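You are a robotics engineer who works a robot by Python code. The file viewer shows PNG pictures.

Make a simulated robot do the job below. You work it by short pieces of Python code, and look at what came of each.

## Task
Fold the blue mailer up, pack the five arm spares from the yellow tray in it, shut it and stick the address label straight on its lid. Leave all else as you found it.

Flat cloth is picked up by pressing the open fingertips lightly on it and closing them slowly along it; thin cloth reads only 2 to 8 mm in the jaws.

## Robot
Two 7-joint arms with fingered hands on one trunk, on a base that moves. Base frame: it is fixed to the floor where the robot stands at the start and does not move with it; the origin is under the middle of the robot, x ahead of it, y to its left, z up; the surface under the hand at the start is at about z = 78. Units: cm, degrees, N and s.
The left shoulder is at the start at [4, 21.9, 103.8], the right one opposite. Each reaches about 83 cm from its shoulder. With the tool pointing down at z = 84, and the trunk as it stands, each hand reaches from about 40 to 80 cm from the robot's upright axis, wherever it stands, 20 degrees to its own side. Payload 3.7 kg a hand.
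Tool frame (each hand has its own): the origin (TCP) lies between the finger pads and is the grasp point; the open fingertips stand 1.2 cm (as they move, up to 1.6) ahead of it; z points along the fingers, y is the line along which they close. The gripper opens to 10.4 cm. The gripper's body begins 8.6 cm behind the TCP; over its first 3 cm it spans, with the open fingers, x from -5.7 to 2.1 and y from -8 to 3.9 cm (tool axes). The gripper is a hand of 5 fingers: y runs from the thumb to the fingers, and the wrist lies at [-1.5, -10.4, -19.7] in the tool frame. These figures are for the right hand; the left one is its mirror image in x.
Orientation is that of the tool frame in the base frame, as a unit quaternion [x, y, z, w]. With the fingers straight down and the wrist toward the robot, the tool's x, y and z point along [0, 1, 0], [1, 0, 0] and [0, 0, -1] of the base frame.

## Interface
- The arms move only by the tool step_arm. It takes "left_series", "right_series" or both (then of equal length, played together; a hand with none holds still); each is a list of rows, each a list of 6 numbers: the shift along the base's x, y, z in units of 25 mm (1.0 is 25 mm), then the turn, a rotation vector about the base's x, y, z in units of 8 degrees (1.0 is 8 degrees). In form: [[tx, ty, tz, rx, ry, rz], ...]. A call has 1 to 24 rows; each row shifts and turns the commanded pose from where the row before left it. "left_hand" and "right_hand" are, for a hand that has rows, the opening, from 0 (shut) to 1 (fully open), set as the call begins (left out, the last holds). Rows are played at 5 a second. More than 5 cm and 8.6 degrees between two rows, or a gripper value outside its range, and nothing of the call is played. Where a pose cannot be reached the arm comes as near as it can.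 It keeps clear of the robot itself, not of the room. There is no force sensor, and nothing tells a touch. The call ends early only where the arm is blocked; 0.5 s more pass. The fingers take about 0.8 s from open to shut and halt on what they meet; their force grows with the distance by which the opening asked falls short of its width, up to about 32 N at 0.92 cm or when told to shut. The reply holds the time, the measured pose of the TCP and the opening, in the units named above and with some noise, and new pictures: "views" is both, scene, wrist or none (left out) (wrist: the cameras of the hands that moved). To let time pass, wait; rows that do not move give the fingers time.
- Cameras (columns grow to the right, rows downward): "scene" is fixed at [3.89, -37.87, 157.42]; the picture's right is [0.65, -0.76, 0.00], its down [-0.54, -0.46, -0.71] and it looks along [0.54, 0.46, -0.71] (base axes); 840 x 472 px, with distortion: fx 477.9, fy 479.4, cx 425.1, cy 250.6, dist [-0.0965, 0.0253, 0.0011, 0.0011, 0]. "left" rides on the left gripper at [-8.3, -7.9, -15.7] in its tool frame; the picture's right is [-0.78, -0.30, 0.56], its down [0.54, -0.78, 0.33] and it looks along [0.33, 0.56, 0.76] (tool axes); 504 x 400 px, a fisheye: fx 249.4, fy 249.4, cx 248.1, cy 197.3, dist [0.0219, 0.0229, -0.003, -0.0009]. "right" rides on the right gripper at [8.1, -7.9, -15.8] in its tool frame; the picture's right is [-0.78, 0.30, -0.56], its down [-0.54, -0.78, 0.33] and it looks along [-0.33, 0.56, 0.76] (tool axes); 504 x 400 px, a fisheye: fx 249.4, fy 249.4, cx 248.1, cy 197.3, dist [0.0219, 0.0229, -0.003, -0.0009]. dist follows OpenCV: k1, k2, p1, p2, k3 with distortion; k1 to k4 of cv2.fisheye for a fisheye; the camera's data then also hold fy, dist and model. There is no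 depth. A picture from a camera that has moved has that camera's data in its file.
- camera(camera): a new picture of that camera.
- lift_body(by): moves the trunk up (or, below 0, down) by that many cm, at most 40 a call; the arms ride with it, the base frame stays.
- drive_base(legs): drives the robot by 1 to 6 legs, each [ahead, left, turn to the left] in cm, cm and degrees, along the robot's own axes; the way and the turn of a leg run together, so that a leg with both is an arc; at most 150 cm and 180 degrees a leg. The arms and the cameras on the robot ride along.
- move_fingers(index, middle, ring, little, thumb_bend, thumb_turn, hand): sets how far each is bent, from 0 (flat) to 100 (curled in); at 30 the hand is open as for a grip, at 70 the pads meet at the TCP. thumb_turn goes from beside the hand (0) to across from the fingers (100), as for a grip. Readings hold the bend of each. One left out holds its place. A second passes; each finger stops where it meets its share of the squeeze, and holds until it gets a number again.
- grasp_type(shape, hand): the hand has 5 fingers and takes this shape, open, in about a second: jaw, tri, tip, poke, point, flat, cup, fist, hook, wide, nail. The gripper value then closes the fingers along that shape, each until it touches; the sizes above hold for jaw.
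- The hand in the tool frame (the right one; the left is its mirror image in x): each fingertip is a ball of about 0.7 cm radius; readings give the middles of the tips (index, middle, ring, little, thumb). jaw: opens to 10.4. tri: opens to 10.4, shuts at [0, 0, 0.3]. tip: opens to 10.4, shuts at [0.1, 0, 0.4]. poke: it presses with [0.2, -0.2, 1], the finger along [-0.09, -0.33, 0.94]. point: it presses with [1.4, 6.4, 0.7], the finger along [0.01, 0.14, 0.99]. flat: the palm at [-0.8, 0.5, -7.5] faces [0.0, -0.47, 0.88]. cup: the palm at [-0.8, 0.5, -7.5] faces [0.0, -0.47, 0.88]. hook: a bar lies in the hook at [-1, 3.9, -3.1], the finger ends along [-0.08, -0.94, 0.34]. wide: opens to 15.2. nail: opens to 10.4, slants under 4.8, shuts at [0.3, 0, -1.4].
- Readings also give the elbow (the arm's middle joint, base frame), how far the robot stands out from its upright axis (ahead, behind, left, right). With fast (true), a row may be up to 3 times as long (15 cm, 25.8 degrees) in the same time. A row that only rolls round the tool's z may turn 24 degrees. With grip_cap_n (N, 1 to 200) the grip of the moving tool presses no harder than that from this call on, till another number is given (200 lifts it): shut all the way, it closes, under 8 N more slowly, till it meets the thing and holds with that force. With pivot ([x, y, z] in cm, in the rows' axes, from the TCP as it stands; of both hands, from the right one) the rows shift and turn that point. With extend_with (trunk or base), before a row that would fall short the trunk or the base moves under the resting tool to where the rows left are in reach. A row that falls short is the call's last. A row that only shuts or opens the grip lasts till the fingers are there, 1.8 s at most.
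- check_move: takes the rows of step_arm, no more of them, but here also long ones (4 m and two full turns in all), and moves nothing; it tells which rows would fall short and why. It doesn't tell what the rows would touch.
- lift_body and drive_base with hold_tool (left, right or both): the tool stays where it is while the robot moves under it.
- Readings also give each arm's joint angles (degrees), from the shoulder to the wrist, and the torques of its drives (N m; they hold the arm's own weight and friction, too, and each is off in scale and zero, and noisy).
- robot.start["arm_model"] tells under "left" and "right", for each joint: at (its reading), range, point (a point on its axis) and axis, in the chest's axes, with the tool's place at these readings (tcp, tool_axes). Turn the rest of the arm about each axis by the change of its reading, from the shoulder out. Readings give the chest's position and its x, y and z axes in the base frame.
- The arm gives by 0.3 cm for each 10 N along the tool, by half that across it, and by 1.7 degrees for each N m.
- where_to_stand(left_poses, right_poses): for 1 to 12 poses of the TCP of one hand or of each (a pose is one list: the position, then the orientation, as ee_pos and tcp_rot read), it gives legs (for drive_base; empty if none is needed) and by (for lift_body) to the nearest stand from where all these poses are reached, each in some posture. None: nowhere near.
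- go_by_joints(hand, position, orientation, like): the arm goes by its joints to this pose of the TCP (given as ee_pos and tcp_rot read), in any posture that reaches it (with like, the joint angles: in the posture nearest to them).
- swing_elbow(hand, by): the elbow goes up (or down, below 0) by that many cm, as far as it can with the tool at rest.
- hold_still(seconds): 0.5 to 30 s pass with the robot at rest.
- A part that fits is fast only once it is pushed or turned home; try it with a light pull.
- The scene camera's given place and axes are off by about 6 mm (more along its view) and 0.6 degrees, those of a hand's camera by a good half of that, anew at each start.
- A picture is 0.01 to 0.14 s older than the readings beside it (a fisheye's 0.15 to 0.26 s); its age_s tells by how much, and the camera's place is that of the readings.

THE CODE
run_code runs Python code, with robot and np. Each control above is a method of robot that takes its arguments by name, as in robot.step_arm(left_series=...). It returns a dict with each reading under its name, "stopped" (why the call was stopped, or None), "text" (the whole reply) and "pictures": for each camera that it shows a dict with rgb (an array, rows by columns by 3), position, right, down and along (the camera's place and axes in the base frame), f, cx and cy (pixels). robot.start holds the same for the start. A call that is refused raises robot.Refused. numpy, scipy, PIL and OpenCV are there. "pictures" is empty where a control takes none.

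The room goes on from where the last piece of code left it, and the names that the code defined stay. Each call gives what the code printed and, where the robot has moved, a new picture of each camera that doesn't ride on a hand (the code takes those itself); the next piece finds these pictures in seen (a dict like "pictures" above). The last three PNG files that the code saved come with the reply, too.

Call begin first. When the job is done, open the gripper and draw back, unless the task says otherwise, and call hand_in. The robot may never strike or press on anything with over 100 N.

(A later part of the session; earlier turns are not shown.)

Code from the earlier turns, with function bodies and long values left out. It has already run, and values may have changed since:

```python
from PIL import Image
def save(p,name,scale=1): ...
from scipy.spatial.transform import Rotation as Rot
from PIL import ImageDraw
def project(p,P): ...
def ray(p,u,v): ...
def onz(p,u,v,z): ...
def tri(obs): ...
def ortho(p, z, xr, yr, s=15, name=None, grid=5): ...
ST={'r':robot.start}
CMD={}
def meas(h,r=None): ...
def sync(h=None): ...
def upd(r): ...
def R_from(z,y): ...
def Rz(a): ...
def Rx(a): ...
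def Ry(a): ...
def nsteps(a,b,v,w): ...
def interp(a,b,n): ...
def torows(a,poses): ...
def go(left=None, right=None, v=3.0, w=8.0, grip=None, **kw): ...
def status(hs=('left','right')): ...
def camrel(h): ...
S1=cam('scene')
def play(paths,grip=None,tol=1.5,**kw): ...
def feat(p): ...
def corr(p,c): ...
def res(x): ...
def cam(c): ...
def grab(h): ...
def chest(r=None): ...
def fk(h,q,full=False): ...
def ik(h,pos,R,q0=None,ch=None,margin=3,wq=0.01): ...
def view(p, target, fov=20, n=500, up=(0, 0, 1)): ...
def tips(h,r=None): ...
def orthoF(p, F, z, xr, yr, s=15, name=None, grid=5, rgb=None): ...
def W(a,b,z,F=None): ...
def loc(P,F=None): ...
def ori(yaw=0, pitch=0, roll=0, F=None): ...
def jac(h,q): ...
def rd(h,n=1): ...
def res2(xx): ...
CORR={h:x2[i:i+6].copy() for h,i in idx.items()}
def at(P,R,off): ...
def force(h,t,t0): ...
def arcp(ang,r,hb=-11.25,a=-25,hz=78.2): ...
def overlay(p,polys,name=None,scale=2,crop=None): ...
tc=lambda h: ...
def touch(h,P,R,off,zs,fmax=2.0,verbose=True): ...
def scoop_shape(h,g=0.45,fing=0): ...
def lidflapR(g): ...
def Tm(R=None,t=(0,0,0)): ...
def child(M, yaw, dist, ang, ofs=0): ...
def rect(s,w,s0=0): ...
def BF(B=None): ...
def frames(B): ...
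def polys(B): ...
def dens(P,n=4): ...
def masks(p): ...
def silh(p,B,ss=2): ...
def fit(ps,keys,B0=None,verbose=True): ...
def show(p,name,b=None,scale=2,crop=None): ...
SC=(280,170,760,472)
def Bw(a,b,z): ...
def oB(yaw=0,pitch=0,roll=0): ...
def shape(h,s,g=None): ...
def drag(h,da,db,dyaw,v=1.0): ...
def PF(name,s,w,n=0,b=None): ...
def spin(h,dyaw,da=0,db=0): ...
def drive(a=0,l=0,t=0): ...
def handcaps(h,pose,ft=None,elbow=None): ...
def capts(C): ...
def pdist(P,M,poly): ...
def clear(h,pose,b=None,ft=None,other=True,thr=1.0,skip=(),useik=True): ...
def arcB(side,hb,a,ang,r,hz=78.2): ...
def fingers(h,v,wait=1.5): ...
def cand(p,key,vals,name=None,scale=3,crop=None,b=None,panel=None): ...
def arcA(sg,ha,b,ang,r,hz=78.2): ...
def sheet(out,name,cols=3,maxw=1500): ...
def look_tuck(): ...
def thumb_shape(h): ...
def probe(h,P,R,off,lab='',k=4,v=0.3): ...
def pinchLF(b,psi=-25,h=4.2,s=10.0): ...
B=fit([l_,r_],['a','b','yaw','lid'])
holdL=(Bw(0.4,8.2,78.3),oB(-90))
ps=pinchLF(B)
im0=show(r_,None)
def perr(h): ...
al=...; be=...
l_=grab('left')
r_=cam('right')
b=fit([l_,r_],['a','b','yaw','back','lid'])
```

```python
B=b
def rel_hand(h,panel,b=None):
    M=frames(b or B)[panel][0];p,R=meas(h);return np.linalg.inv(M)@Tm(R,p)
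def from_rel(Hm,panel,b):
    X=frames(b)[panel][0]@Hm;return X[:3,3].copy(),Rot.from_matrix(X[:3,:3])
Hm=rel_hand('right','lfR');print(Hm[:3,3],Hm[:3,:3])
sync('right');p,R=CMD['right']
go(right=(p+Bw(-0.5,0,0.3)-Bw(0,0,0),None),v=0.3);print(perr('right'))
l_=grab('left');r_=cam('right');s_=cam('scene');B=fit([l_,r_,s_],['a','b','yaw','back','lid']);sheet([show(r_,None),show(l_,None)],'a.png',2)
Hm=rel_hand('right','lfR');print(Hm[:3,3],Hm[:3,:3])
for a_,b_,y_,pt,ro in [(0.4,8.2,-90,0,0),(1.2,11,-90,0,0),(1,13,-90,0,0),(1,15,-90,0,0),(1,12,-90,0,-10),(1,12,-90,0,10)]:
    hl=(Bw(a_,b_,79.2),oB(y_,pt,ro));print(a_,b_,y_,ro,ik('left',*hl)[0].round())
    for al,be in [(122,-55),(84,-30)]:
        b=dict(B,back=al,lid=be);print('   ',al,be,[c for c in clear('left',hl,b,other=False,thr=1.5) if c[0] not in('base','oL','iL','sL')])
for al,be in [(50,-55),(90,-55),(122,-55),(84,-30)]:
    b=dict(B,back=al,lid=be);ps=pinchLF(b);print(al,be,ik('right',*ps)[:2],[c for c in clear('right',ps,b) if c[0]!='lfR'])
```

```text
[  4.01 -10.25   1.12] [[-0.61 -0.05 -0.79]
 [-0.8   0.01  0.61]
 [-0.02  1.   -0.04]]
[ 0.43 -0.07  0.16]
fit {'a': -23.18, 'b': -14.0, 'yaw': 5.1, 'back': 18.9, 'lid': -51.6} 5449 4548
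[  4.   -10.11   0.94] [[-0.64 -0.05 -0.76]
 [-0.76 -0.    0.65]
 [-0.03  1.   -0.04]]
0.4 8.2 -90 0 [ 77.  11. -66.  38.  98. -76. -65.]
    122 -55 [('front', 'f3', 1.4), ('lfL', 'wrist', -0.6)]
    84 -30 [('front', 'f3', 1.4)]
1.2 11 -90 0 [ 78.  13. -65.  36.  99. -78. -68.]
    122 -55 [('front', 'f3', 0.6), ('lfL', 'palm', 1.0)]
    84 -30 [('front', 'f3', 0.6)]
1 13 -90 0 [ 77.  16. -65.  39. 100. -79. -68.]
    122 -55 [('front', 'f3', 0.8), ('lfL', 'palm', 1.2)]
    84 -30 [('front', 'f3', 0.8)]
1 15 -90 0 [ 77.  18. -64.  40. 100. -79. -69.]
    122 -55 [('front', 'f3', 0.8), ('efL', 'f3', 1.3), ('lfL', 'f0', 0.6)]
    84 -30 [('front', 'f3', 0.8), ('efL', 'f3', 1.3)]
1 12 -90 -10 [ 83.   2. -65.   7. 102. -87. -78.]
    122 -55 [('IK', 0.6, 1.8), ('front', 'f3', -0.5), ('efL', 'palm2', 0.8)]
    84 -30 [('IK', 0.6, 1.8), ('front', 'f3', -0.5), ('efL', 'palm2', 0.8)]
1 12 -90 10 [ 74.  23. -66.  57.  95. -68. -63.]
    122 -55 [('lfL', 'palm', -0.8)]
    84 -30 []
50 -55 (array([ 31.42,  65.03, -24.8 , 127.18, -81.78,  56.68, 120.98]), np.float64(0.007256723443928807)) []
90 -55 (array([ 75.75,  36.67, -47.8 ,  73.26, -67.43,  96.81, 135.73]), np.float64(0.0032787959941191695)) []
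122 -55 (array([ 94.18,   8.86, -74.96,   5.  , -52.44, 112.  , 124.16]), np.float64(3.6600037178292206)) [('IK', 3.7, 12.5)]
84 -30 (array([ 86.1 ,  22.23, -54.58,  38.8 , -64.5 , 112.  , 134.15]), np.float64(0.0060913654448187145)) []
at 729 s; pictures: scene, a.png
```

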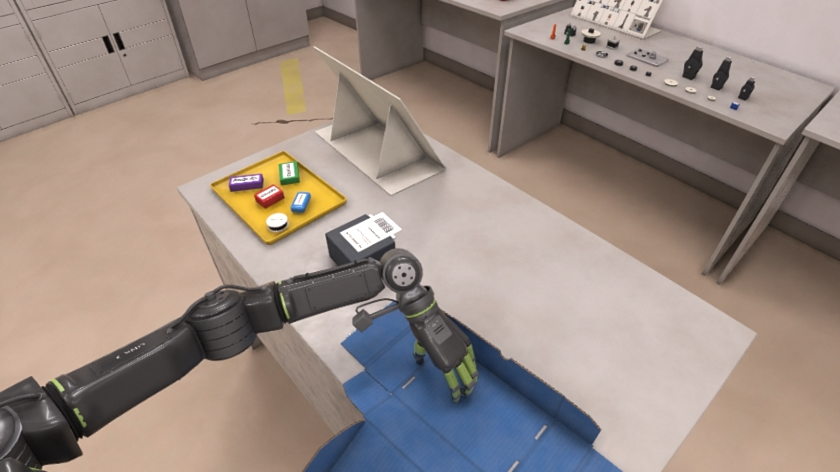

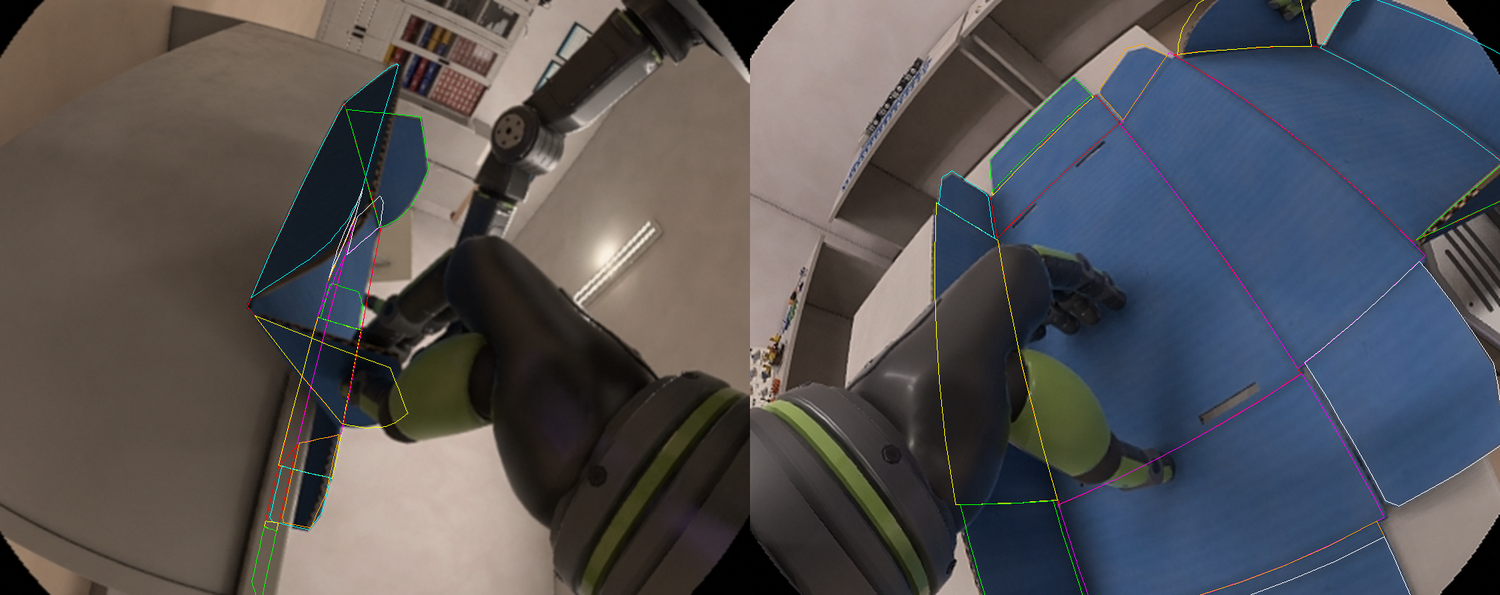

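```python
for al,be in [(26,-49),(36,-47),(48,-46),(60,-46),(70,-46),(80,-46)]:
    ps=pinchLF(dict(B,back=al,lid=be,lfR=85),psi=-48,h=4.1,s=10.1)
    go(right=ps,v=0.7,w=3);e=perr('right');print(al,be,e,perr('left'),ST['r']['right_joint angles'])
    if np.linalg.norm(e)>0.6: break
B.update(back=al,lid=be)
l_=grab('left');r_=cam('right');s_=cam('scene');B=fit([l_,r_,s_],['a','b','yaw','back','lid']);sheet([show(r_,None),show(l_,None)],'a.png',2)
```

```text
26 -49 [0.14 0.19 0.09] [ 0.17 -0.21  1.  ] [1.3, 79.7, -40.2, 140.4, -47.9, -12.4, 28.7]
36 -47 [ 0.35 -0.13  0.18] [ 0.18 -0.2   1.  ] [46.3, 84.4, -69.2, 143.6, 25.2, -15.4, -19.0]
48 -46 [0.33 0.05 0.21] [ 0.19 -0.21  1.  ] [66.8, 79.3, -69.7, 138.2, 77.7, -31.7, -46.7]
60 -46 [0.36 0.17 0.23] [ 0.17 -0.25  1.01] [76.9, 70.2, -67.6, 126.7, 96.5, -48.1, -49.4]
70 -46 [0.25 0.02 0.23] [ 0.17 -0.26  1.01] [81.7, 61.5, -66.4, 114.0, 105.7, -60.5, -49.4]
80 -46 [0.47 0.05 0.15] [ 0.19 -0.26  1.01] [85.6, 52.4, -66.6, 98.7, 111.8, -71.9, -50.1]
fit {'a': -23.68, 'b': -13.38, 'yaw': 7.35, 'back': 80.0, 'lid': -41.5} 13523 7320
at 751 s; pictures: scene, a.png
```

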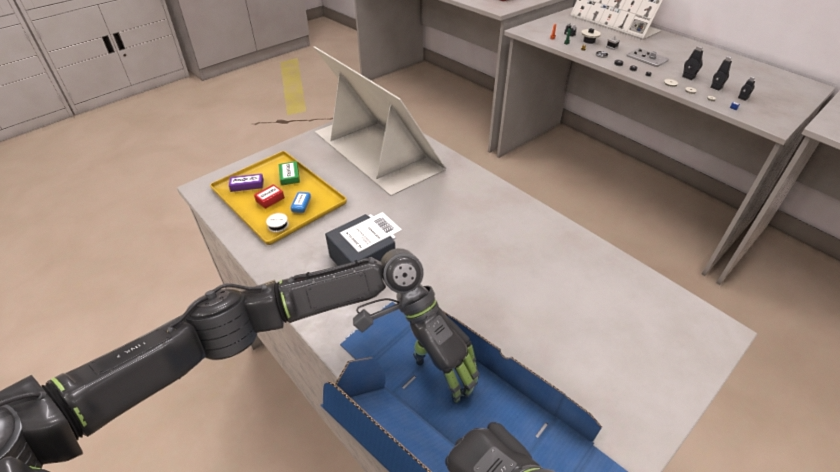

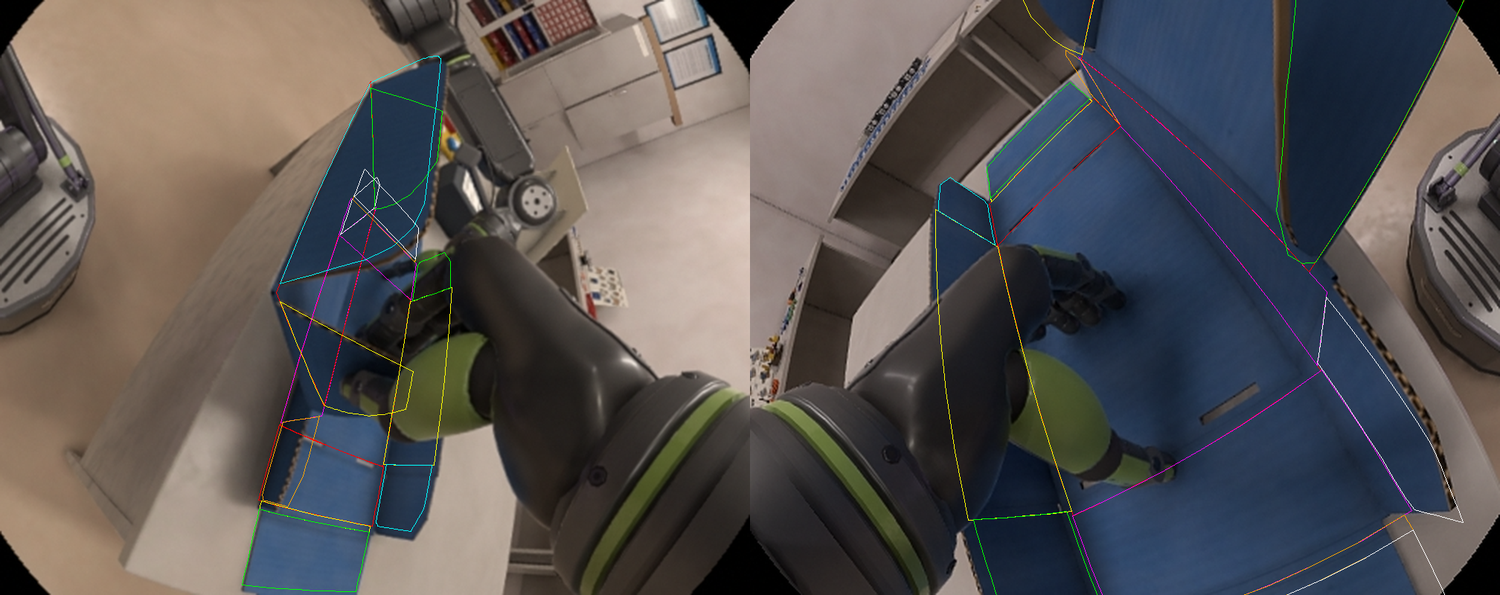

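```python
Bp=dict(B,a=-23.18,b=-14.0,yaw=5.1,lfR=85)
for al,be in [(68,-40),(55,-32)]:
    go(right=pinchLF(dict(Bp,back=al,lid=be),psi=-48,h=4.1,s=10.1),v=1,w=4)
print(perr('right'))
go(right=[(None,None)]*5,grip={'right':0.4})
p,R=CMD['right'];M=frames(dict(Bp,back=55,lid=-32))['lid'][0]
go(right=(p+M[:3,2]*6,None),v=1.5)
go(right=(Bw(-20,-27,100),oB(70)),v=2.5)
l_=grab('left');r_=cam('right');s_=cam('scene');B=fit([l_,r_,s_],['a','b','yaw','back','lid'],dict(Bp,back=50,lid=-28,lfR=80));sheet([show(r_,None),show(l_,None)],'a.png',2);show(s_,'b.png',None,3,SC)
```

```text
[0.43 0.16 0.18]
fit {'a': -23.0, 'b': -13.88, 'yaw': 5.62, 'back': 37.4, 'lid': -38.8} 12946 3637
at 760 s; pictures: scene, a.png, b.png
```

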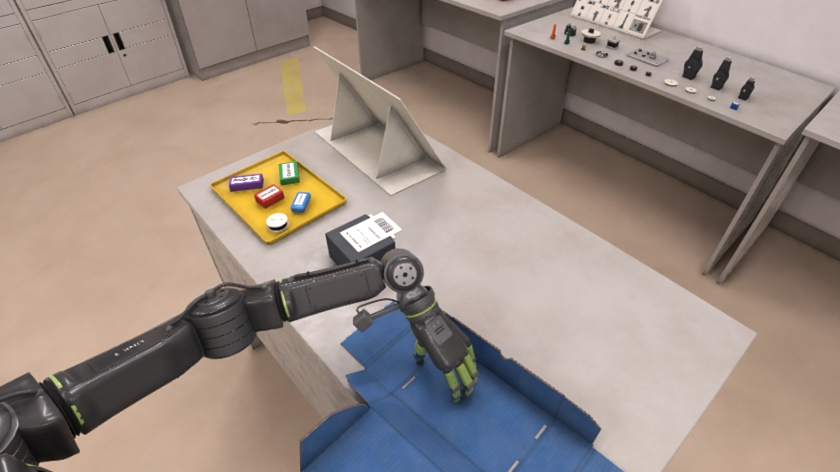

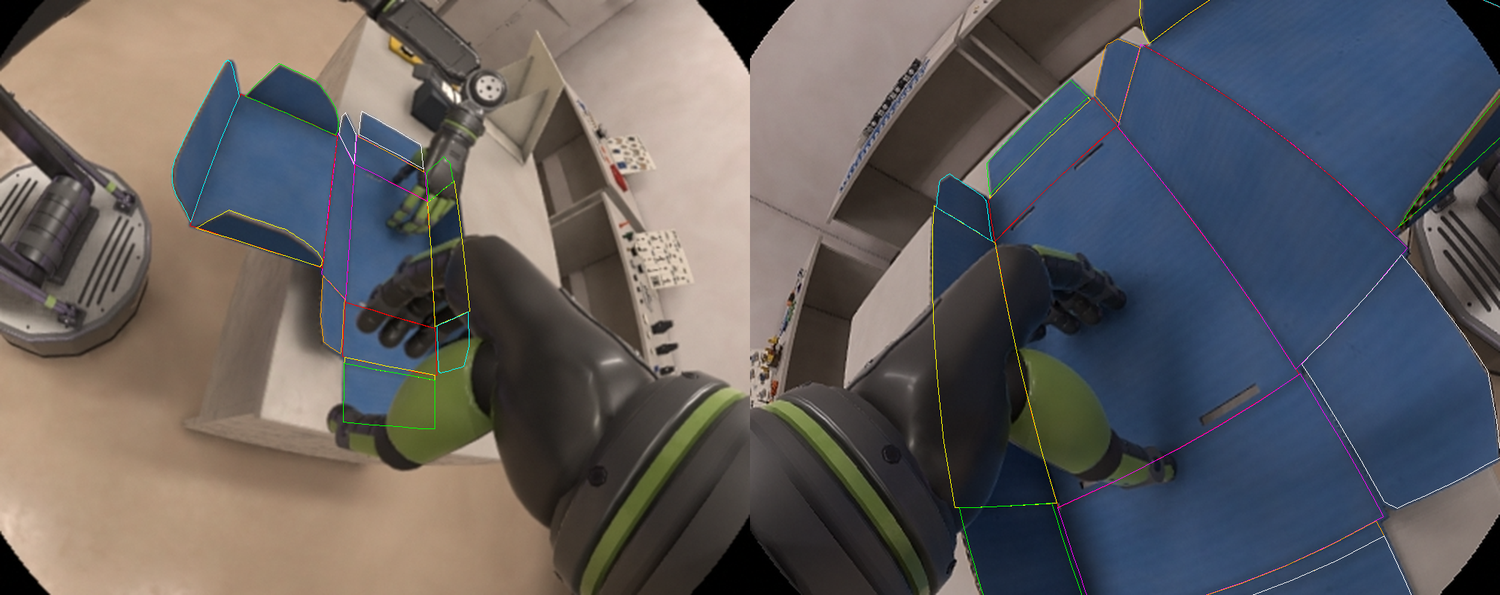

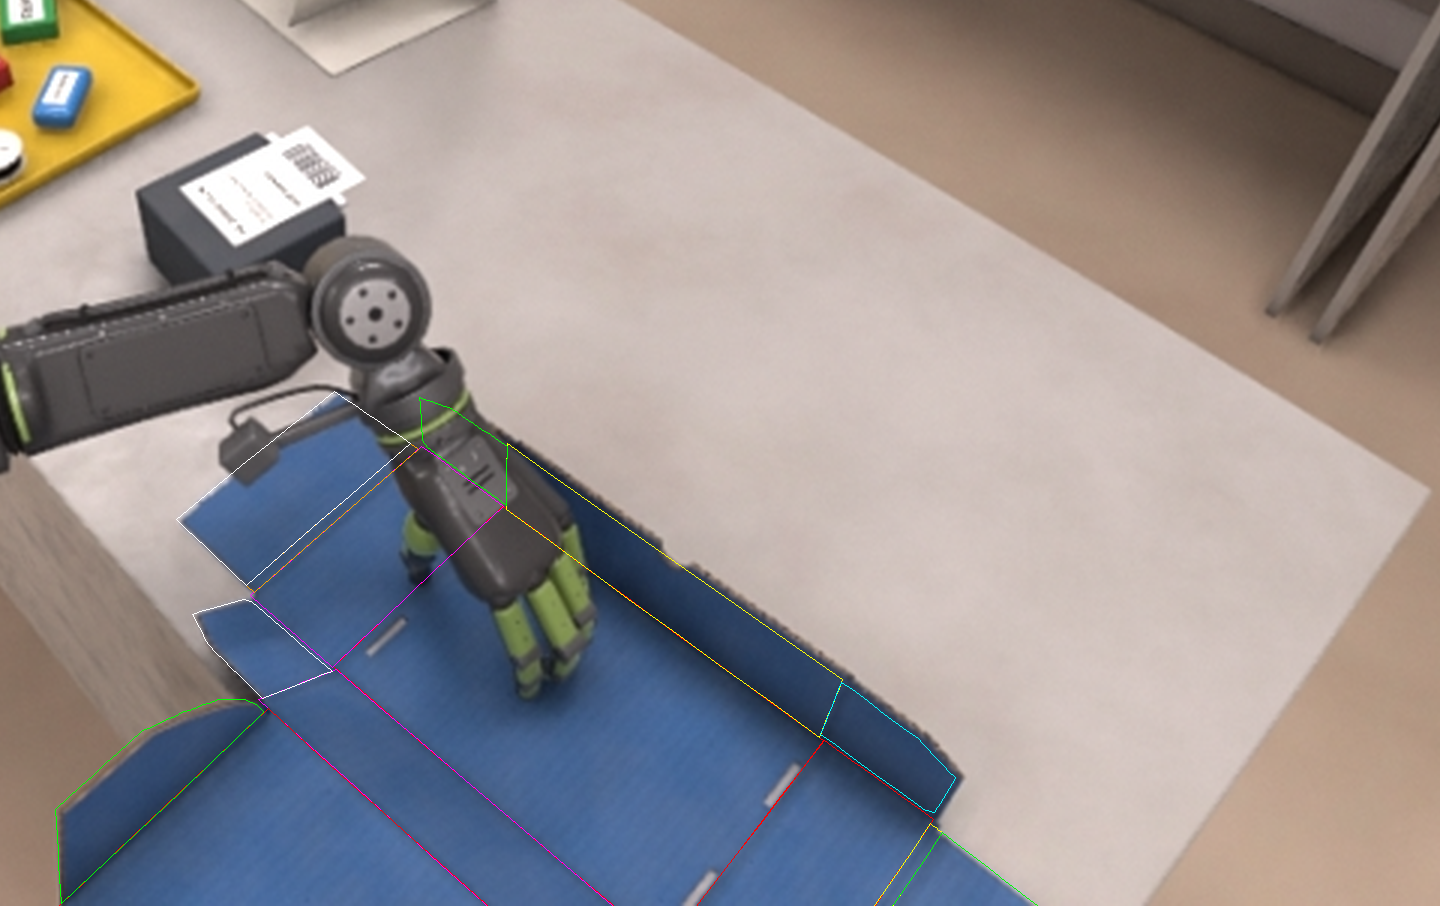

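```python
go(left=(CMD['left'][0]+[0,0,3],None),v=1)
holdL=(Bw(0.9,12,78.3),oB(-92))
go(left=(holdL[0]+[0,0,3],holdL[1]),v=1.5)
shape('right','flat');r=upd(robot.hold_still(seconds=3));print(r['right_bend'],r['right_fingertips'])
l_=grab('left');r_=cam('right');s_=cam('scene');B=fit([l_,r_,s_],['a','b','yaw','back','lid'])
go(left=holdL,v=0.6)
FL={'right':np.array(r['right_fingertips'][1])};FL['left']=FL['right']*[-1,1,1];off=FL['right']
def pushback(g,rr=6.0,b_=-2):
    return at(arcA(-1,7.9,b_,g,rr),oB(15,np.interp(g,[30,115],[60,48])),off)
for g,al,be in [(25,37,-39),(60,68,-38),(90,98,-35),(114,122,-32)]:
    b=dict(B,back=al,lid=be);ps=pushback(g);print(g,ik('right',*ps)[0].round(),clear('right',ps,b),[c for c in clear('left',holdL,b,other=False,thr=1.5) if c[0] not in('base','oL','iL','sL')])
way=[(Bw(-28,-30,92),oB(40,30)),at(Bw(-22,-24,77),oB(25,58),off),at(Bw(-20,-2,77.5),oB(15,60),off),pushback(25)]
q=None
for ps in way:
    q=ik('right',*ps,q0=q)[0];print(q.round(),clear('right',ps))
```

```text
[1.0, 0.0, 0.0, 0.0, 70.0, 0.0] [[1.04, 9.32, -2.13], [-1.23, 10.53, -1.86], [-3.2, 9.66, -2.39], [-5.49, 7.6, -3.59], [3.96, 5.69, -4.61]]
fit {'a': -23.12, 'b': -13.88, 'yaw': 5.62, 'back': 38.0, 'lid': -40.9} 3693 3477
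25 [ 23.  40. -78. 108. 101.  54. -66.] [('back', 't1', 0.4)] [('front', 'f3', 0.8)]
60 [-14.   3. -15. 114.  33.  -9. -34.] [('back', 't1', -0.0), ('lid', 't1', 0.8)] [('front', 'f3', 0.8)]
90 [ -5.  12. -23. 115. -11. -18.  20.] [('back', 't1', -0.0), ('lid', 't1', 0.8)] [('front', 'f3', 0.8)]
114 [  3.  18. -29. 113. -17. -25.  34.] [('back', 't1', -0.0), ('lid', 't1', 0.8)] [('front', 'f3', 0.8), ('lfL', 'palm', -1.3)]
[ 73. 109. -78. 119. 153. -38. -69.] []
[ 110.  114. -144.  126.  161.   -9. -106.] [('IK', 9.2, 25.9)]
[  52.   33. -130.  108.  111.   93.  -56.] []
[  60.   34. -126.  108.  119.   85.  -54.] [('back', 't1', 0.5)]
at 768 s; pictures: scene
```

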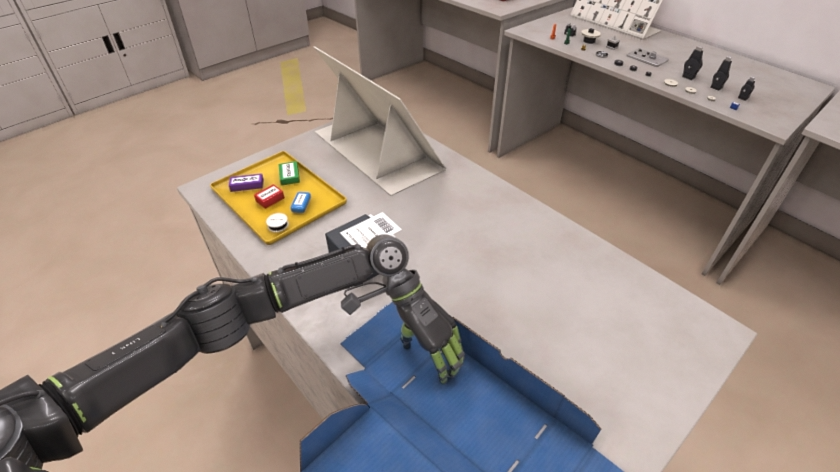

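```python
def chk(h,poses,v=6,w=16):
    a=CMD[h];ps=[]
    for q in poses:
        ps+=interp(a,q,nsteps(a,q,v,w));a=q
    if len(ps)>24: ps=list(poses)
    r=robot.check_move(**{h+'_series':torows(CMD[h],ps)});print(r['text'])
way=[(Bw(-24,-30,90),oB(60,30)),at(Bw(-20,-21,79),oB(50,55),off),at(Bw(-19,-8,78.5),oB(35,60),off),at(Bw(-17,-2,79),oB(25,60),off)]
def pushback(g,rr=6.0,b_=-2):
    return at(arcA(-1,7.9,b_,g,rr),oB(20,np.interp(g,[30,115],[60,48])),off)
chk('right',way+[pushback(g) for g in (25,60,90,114)])
q=None;a=CMD['right']
for ps in way+[pushback(25)]:
    for m in interp(a,ps,3):
        print([c for c in clear('right',m,useik=False,thr=1.5)],end=' ')
    a=ps;print()
```

```text
every row is in reach
right fingertips at the last pose, as now bent (base frame): [[34.8, -17.0, 83.2], [36.4, -18.8, 84.1], [36.1, -21.1, 83.7], [34.6, -24.0, 83.0], [29.8, -15.6, 82.3]]
[] [] [] 
[] [] [] 
[] [] [] 
[] [] [] 
[] [] [('back', 't1', 0.5), ('lid', 't1', 1.2)]
at 768 s; pictures: scene
```

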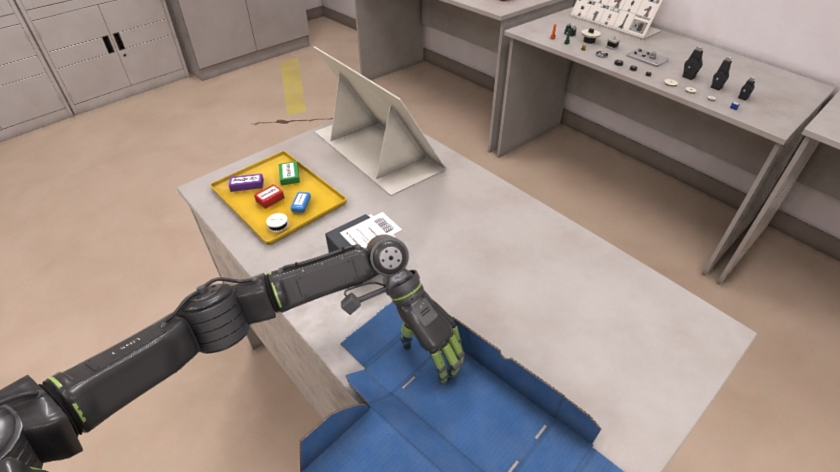

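```python
go(right=way,v=2.5,w=6);status(['right'])
r_=grab('right');im0=show(r_,None)
go(right=pushback(25),v=1)
for g in (40,55,70,85):
    go(right=pushback(g),v=0.8);print(g,perr('right'),perr('left'))
l_=grab('left');r_=cam('right');s_=cam('scene');b=fit([l_,r_,s_],['a','b','yaw','back','lid'],dict(B,back=92,lid=-35));sheet([im0,show(r_,None,b),show(l_,None,b)],'a.png',2);show(s_,'b.png',b,3,SC)
```

```text
right pos [ 21.16 -18.65  69.18] err [0.46 0.2  0.23] rerr [ 0.5 -0.4 -0.3] q [-20.3, 4.5, -8.4, 107.0, 119.2, -23.6, -116.9] elb [-27.76, -29.48, 73.61] w 0.01 bend [1.0, 0.0, 0.0, 0.0, 70.0, 0.0]
40 [0.48 0.09 0.26] [-0.11 -0.09  1.11]
55 [ 0.54 -0.    0.44] [ 0.02 -0.17  1.08]
70 [0.43 0.09 0.16] [ 0.02 -0.18  1.1 ]
85 [0.48 0.11 0.2 ] [ 0.03 -0.19  1.06]
fit {'a': -23.12, 'b': -13.71, 'yaw': 5.62, 'back': 92.0, 'lid': -35.6} 3765 3482
at 789 s; pictures: scene, a.png, b.png
```

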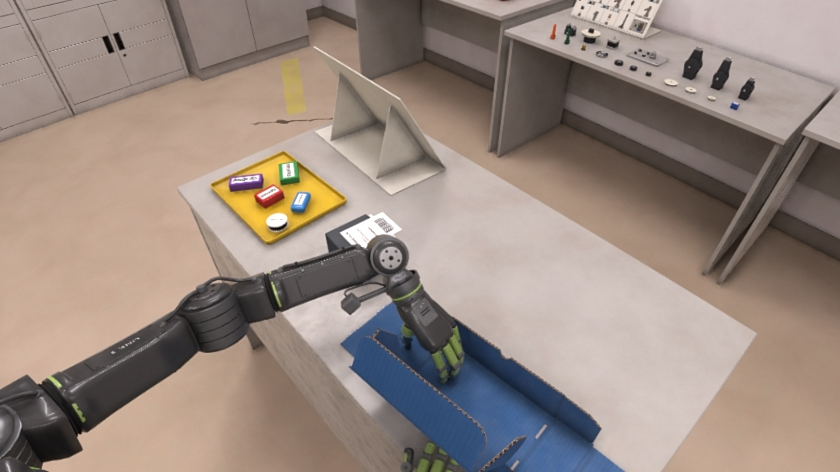

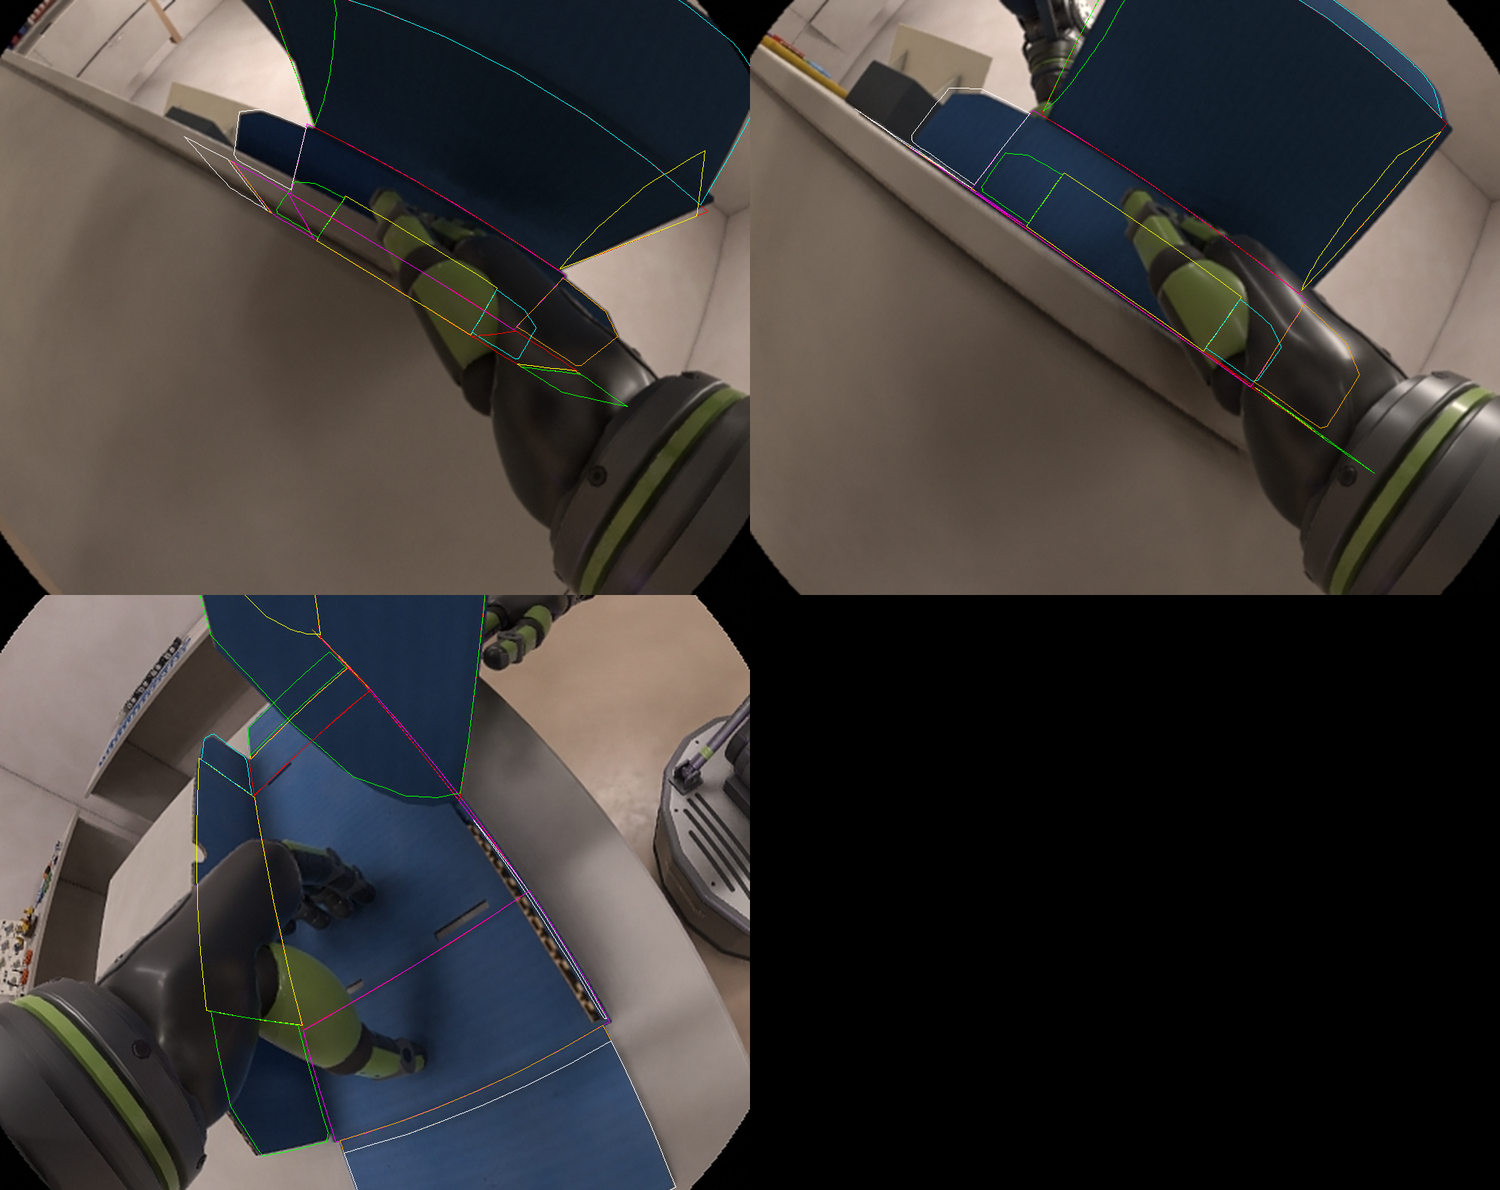

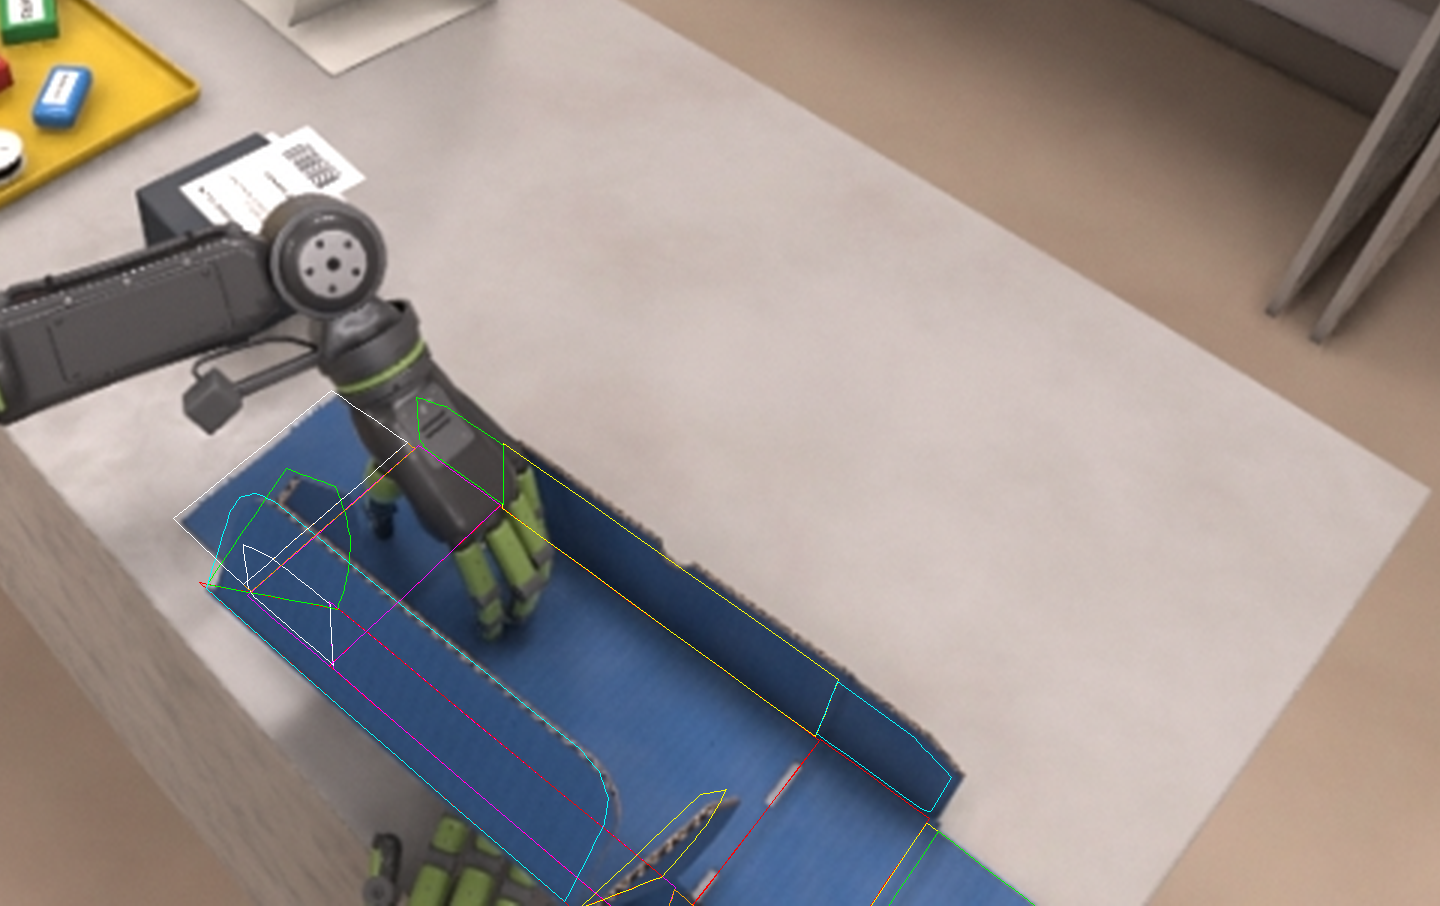

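```python
B=b
for g in (97,108,118):
    go(right=pushback(g),v=0.6);print(g,perr('right'),perr('left'))
l_=grab('left');r_=cam('right');s_=cam('scene');b=fit([l_,r_,s_],['a','b','yaw','back','lid'],dict(B,back=125,lid=-40));ims=[show(r_,None,b),show(l_,None,b)]
go(right=[pushback(g) for g in (100,80,60)]+[at(Bw(-16,-2,81),oB(20,58),off)],v=0.8)
l_=grab('left');r_=cam('right');s_=cam('scene');B=fit([l_,r_,s_],['a','b','yaw','back','lid'],dict(B,back=82,lid=-36));sheet(ims+[show(r_,None),show(l_,None)],'a.png',2);show(s_,'b.png',None,3,SC)
```

```text
97 [0.4  0.06 0.28] [ 0.02 -0.17  1.06]
108 [0.48 0.03 0.3 ] [ 0.03 -0.18  1.08]
118 [0.38 0.19 0.43] [ 0.06 -0.09  1.14]
fit {'a': -22.82, 'b': -14.06, 'yaw': 6.6, 'back': 113.0, 'lid': -34.6} 14851 4059
fit {'a': -22.62, 'b': -13.91, 'yaw': 6.75, 'back': 82.6, 'lid': -34.5} 12113 7352
at 803 s; pictures: scene, a.png, b.png
```

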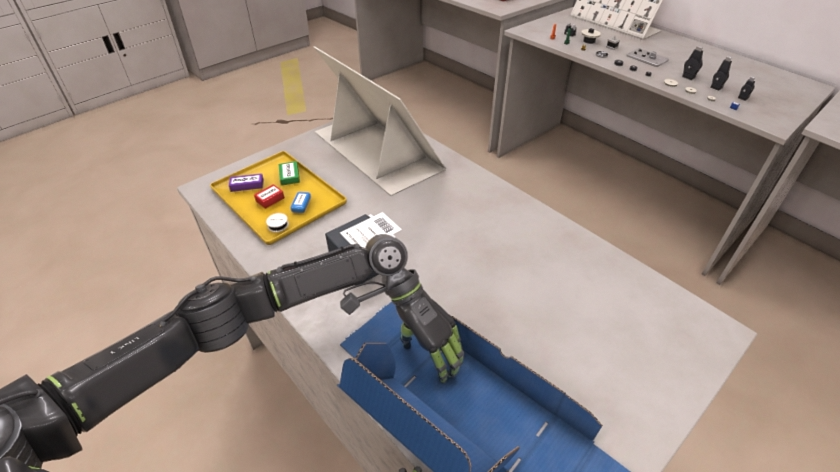

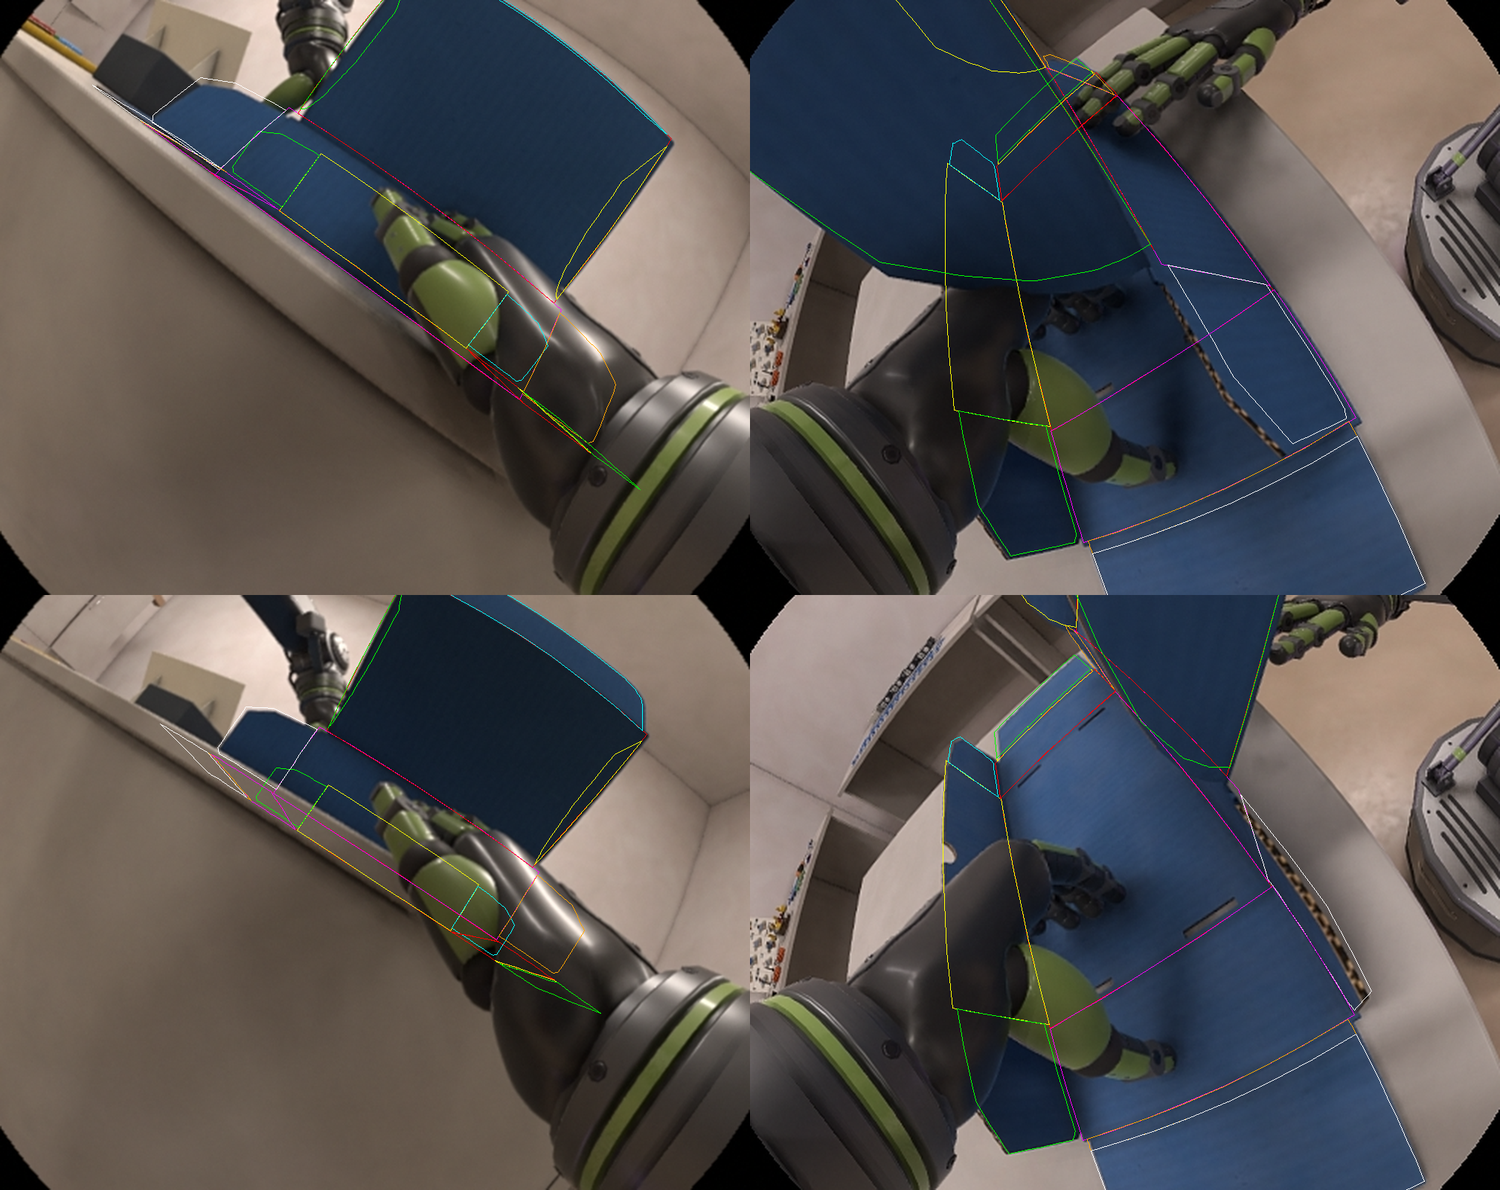

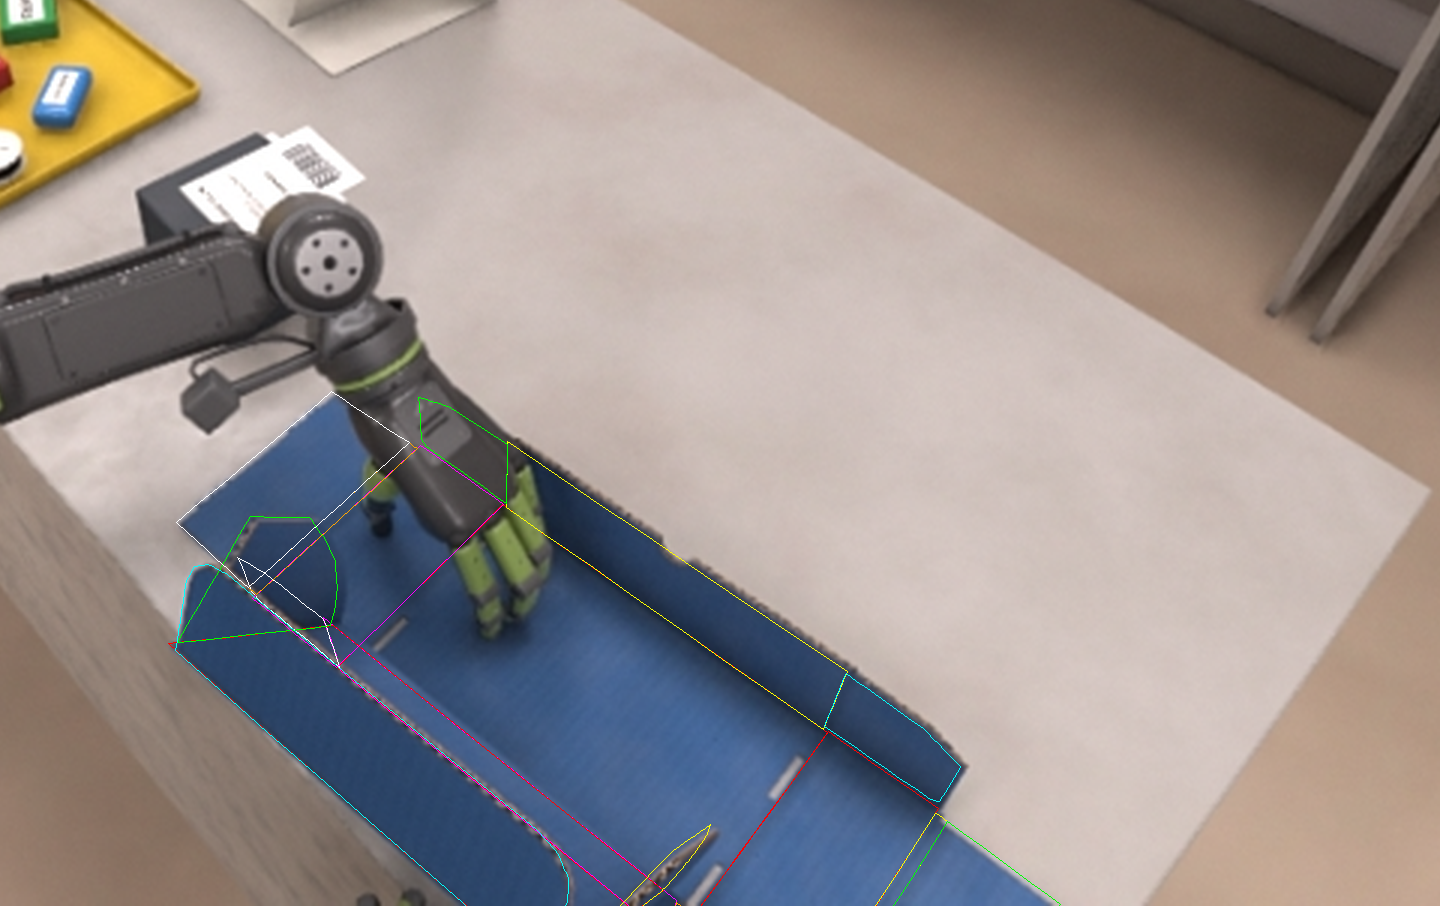

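```python
B['back']=84;B['lid']=-36
go(right=[at(Bw(-19,-8,79),oB(35,60),off),at(Bw(-20,-21,80),oB(50,55),off),(Bw(-20,-32,92),oB(60,25)),(Bw(-8,-28,98),oB(50,0))],v=2.5,w=6);status(['right'])
upd(robot.hold_still(seconds=0.5));pp=rd('right',3)[0];CMD['right']=(pp,meas('right')[1])
Sc=corr(S1,CORR['scene'])
im=Image.fromarray(Sc['rgb']).crop((310,195,420,300)).resize((1100,1050),Image.BICUBIC);d=ImageDraw.Draw(im)
for u in range(310,420,10): d.line([((u-310+.5)*10,0),((u-310+.5)*10,1050)],fill=(255,255,0));d.text(((u-310)*10+8,2),str(u),fill='red')
for v in range(200,300,10): d.line([(0,(v-195+.5)*10),(1100,(v-195+.5)*10)],fill=(255,255,0));d.text((2,(v-195)*10+8),str(v),fill='red')
im.save('a.png')
```

```text
right pos [ 33.97 -45.    98.29] err [0.42 0.18 0.29] rerr [ 0.1 -0.3 -0.5] q [82.4, 41.0, -39.7, 60.4, 85.5, -97.2, -39.3] elb [3.33, -51.31, 102.56] w 0.01 bend [3.0, 0.0, 0.0, 0.0, 70.0, 0.0]
at 812 s; pictures: scene, a.png
```

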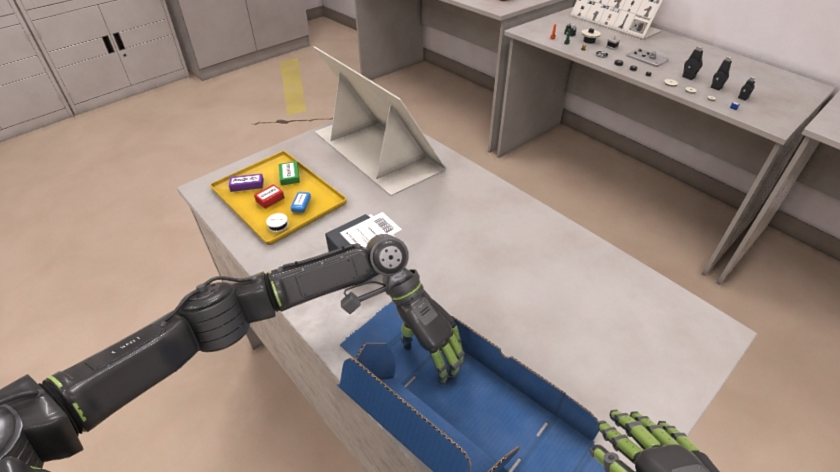

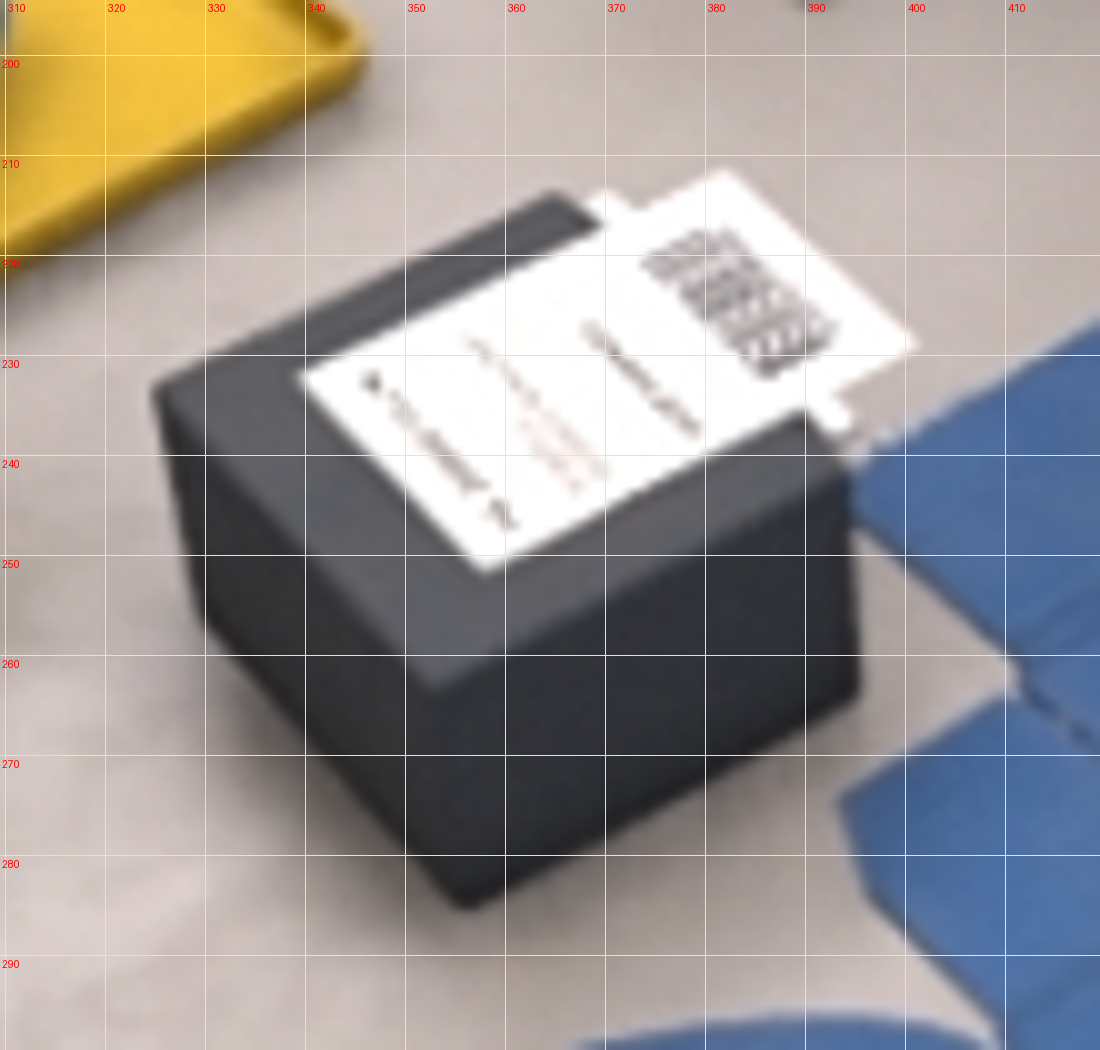

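```python
bot=[onz(Sc,*uv,78.05) for uv in [(356.2,285.6),(395.6,264),(329.2,256)]];print(loc(np.array(bot)))
for z in (85,85.5,86,86.5):
    print(z,loc(np.array([onz(Sc,*uv,z) for uv in [(353,263.3),(394.5,241),(324.6,233),(365,213.6)]]))[:,:2].ravel())
print('label',loc(np.array([onz(Sc,*uv,85.6) for uv in [(358,251.6),(401.3,229),(382,211.4),(339.2,231.8)]])))
go(left=(CMD['left'][0]+[0,0,12],None),v=2);go(left=(Bw(-2,24,100),oB(-70)))
shape('right','jaw',0.45)
drive(12,-4,0)
l_=grab('left');r_=cam('right');s_=cam('scene');B=fit([l_,r_,s_],['a','b','yaw'])
R_=oB(20,0)
for yw in (0,-10):
    P=PF('front',5.3,-8.5);print(clear('right',(P,oB(yw)),thr=2),clear('right',(P+[0,0,7],oB(yw)),thr=2))
```

```text
[[-21.44  22.56  78.05]
 [-10.86  21.81  78.05]
 [-20.73  34.14  78.05]]
85 [-21.38  22.6  -10.65  21.99 -20.61  34.45  -9.88  33.72]
85.5 [-21.63  22.17 -10.97  21.57 -20.86  33.95 -10.21  33.22]
86 [-21.87  21.75 -11.29  21.15 -21.11  33.44 -10.53  32.72]
86.5 [-22.12  21.32 -11.61  20.73 -21.36  32.93 -10.86  32.21]
label [[-18.86  24.16  85.6 ]
 [ -7.45  23.46  85.6 ]
 [ -6.87  31.1   85.6 ]
 [-18.27  31.99  85.6 ]]
robot [-72.58 -15.25] 0.3899999999999997
fit {'a': -22.7, 'b': -14.04, 'yaw': 6.22} 2566 2197
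[('lfR', 'fore', 0.7)] []
[('front', 't2', 1.8), ('efR', 't3', 1.7), ('lfR', 'fore', -0.4)] []
at 822 s; pictures: scene
```

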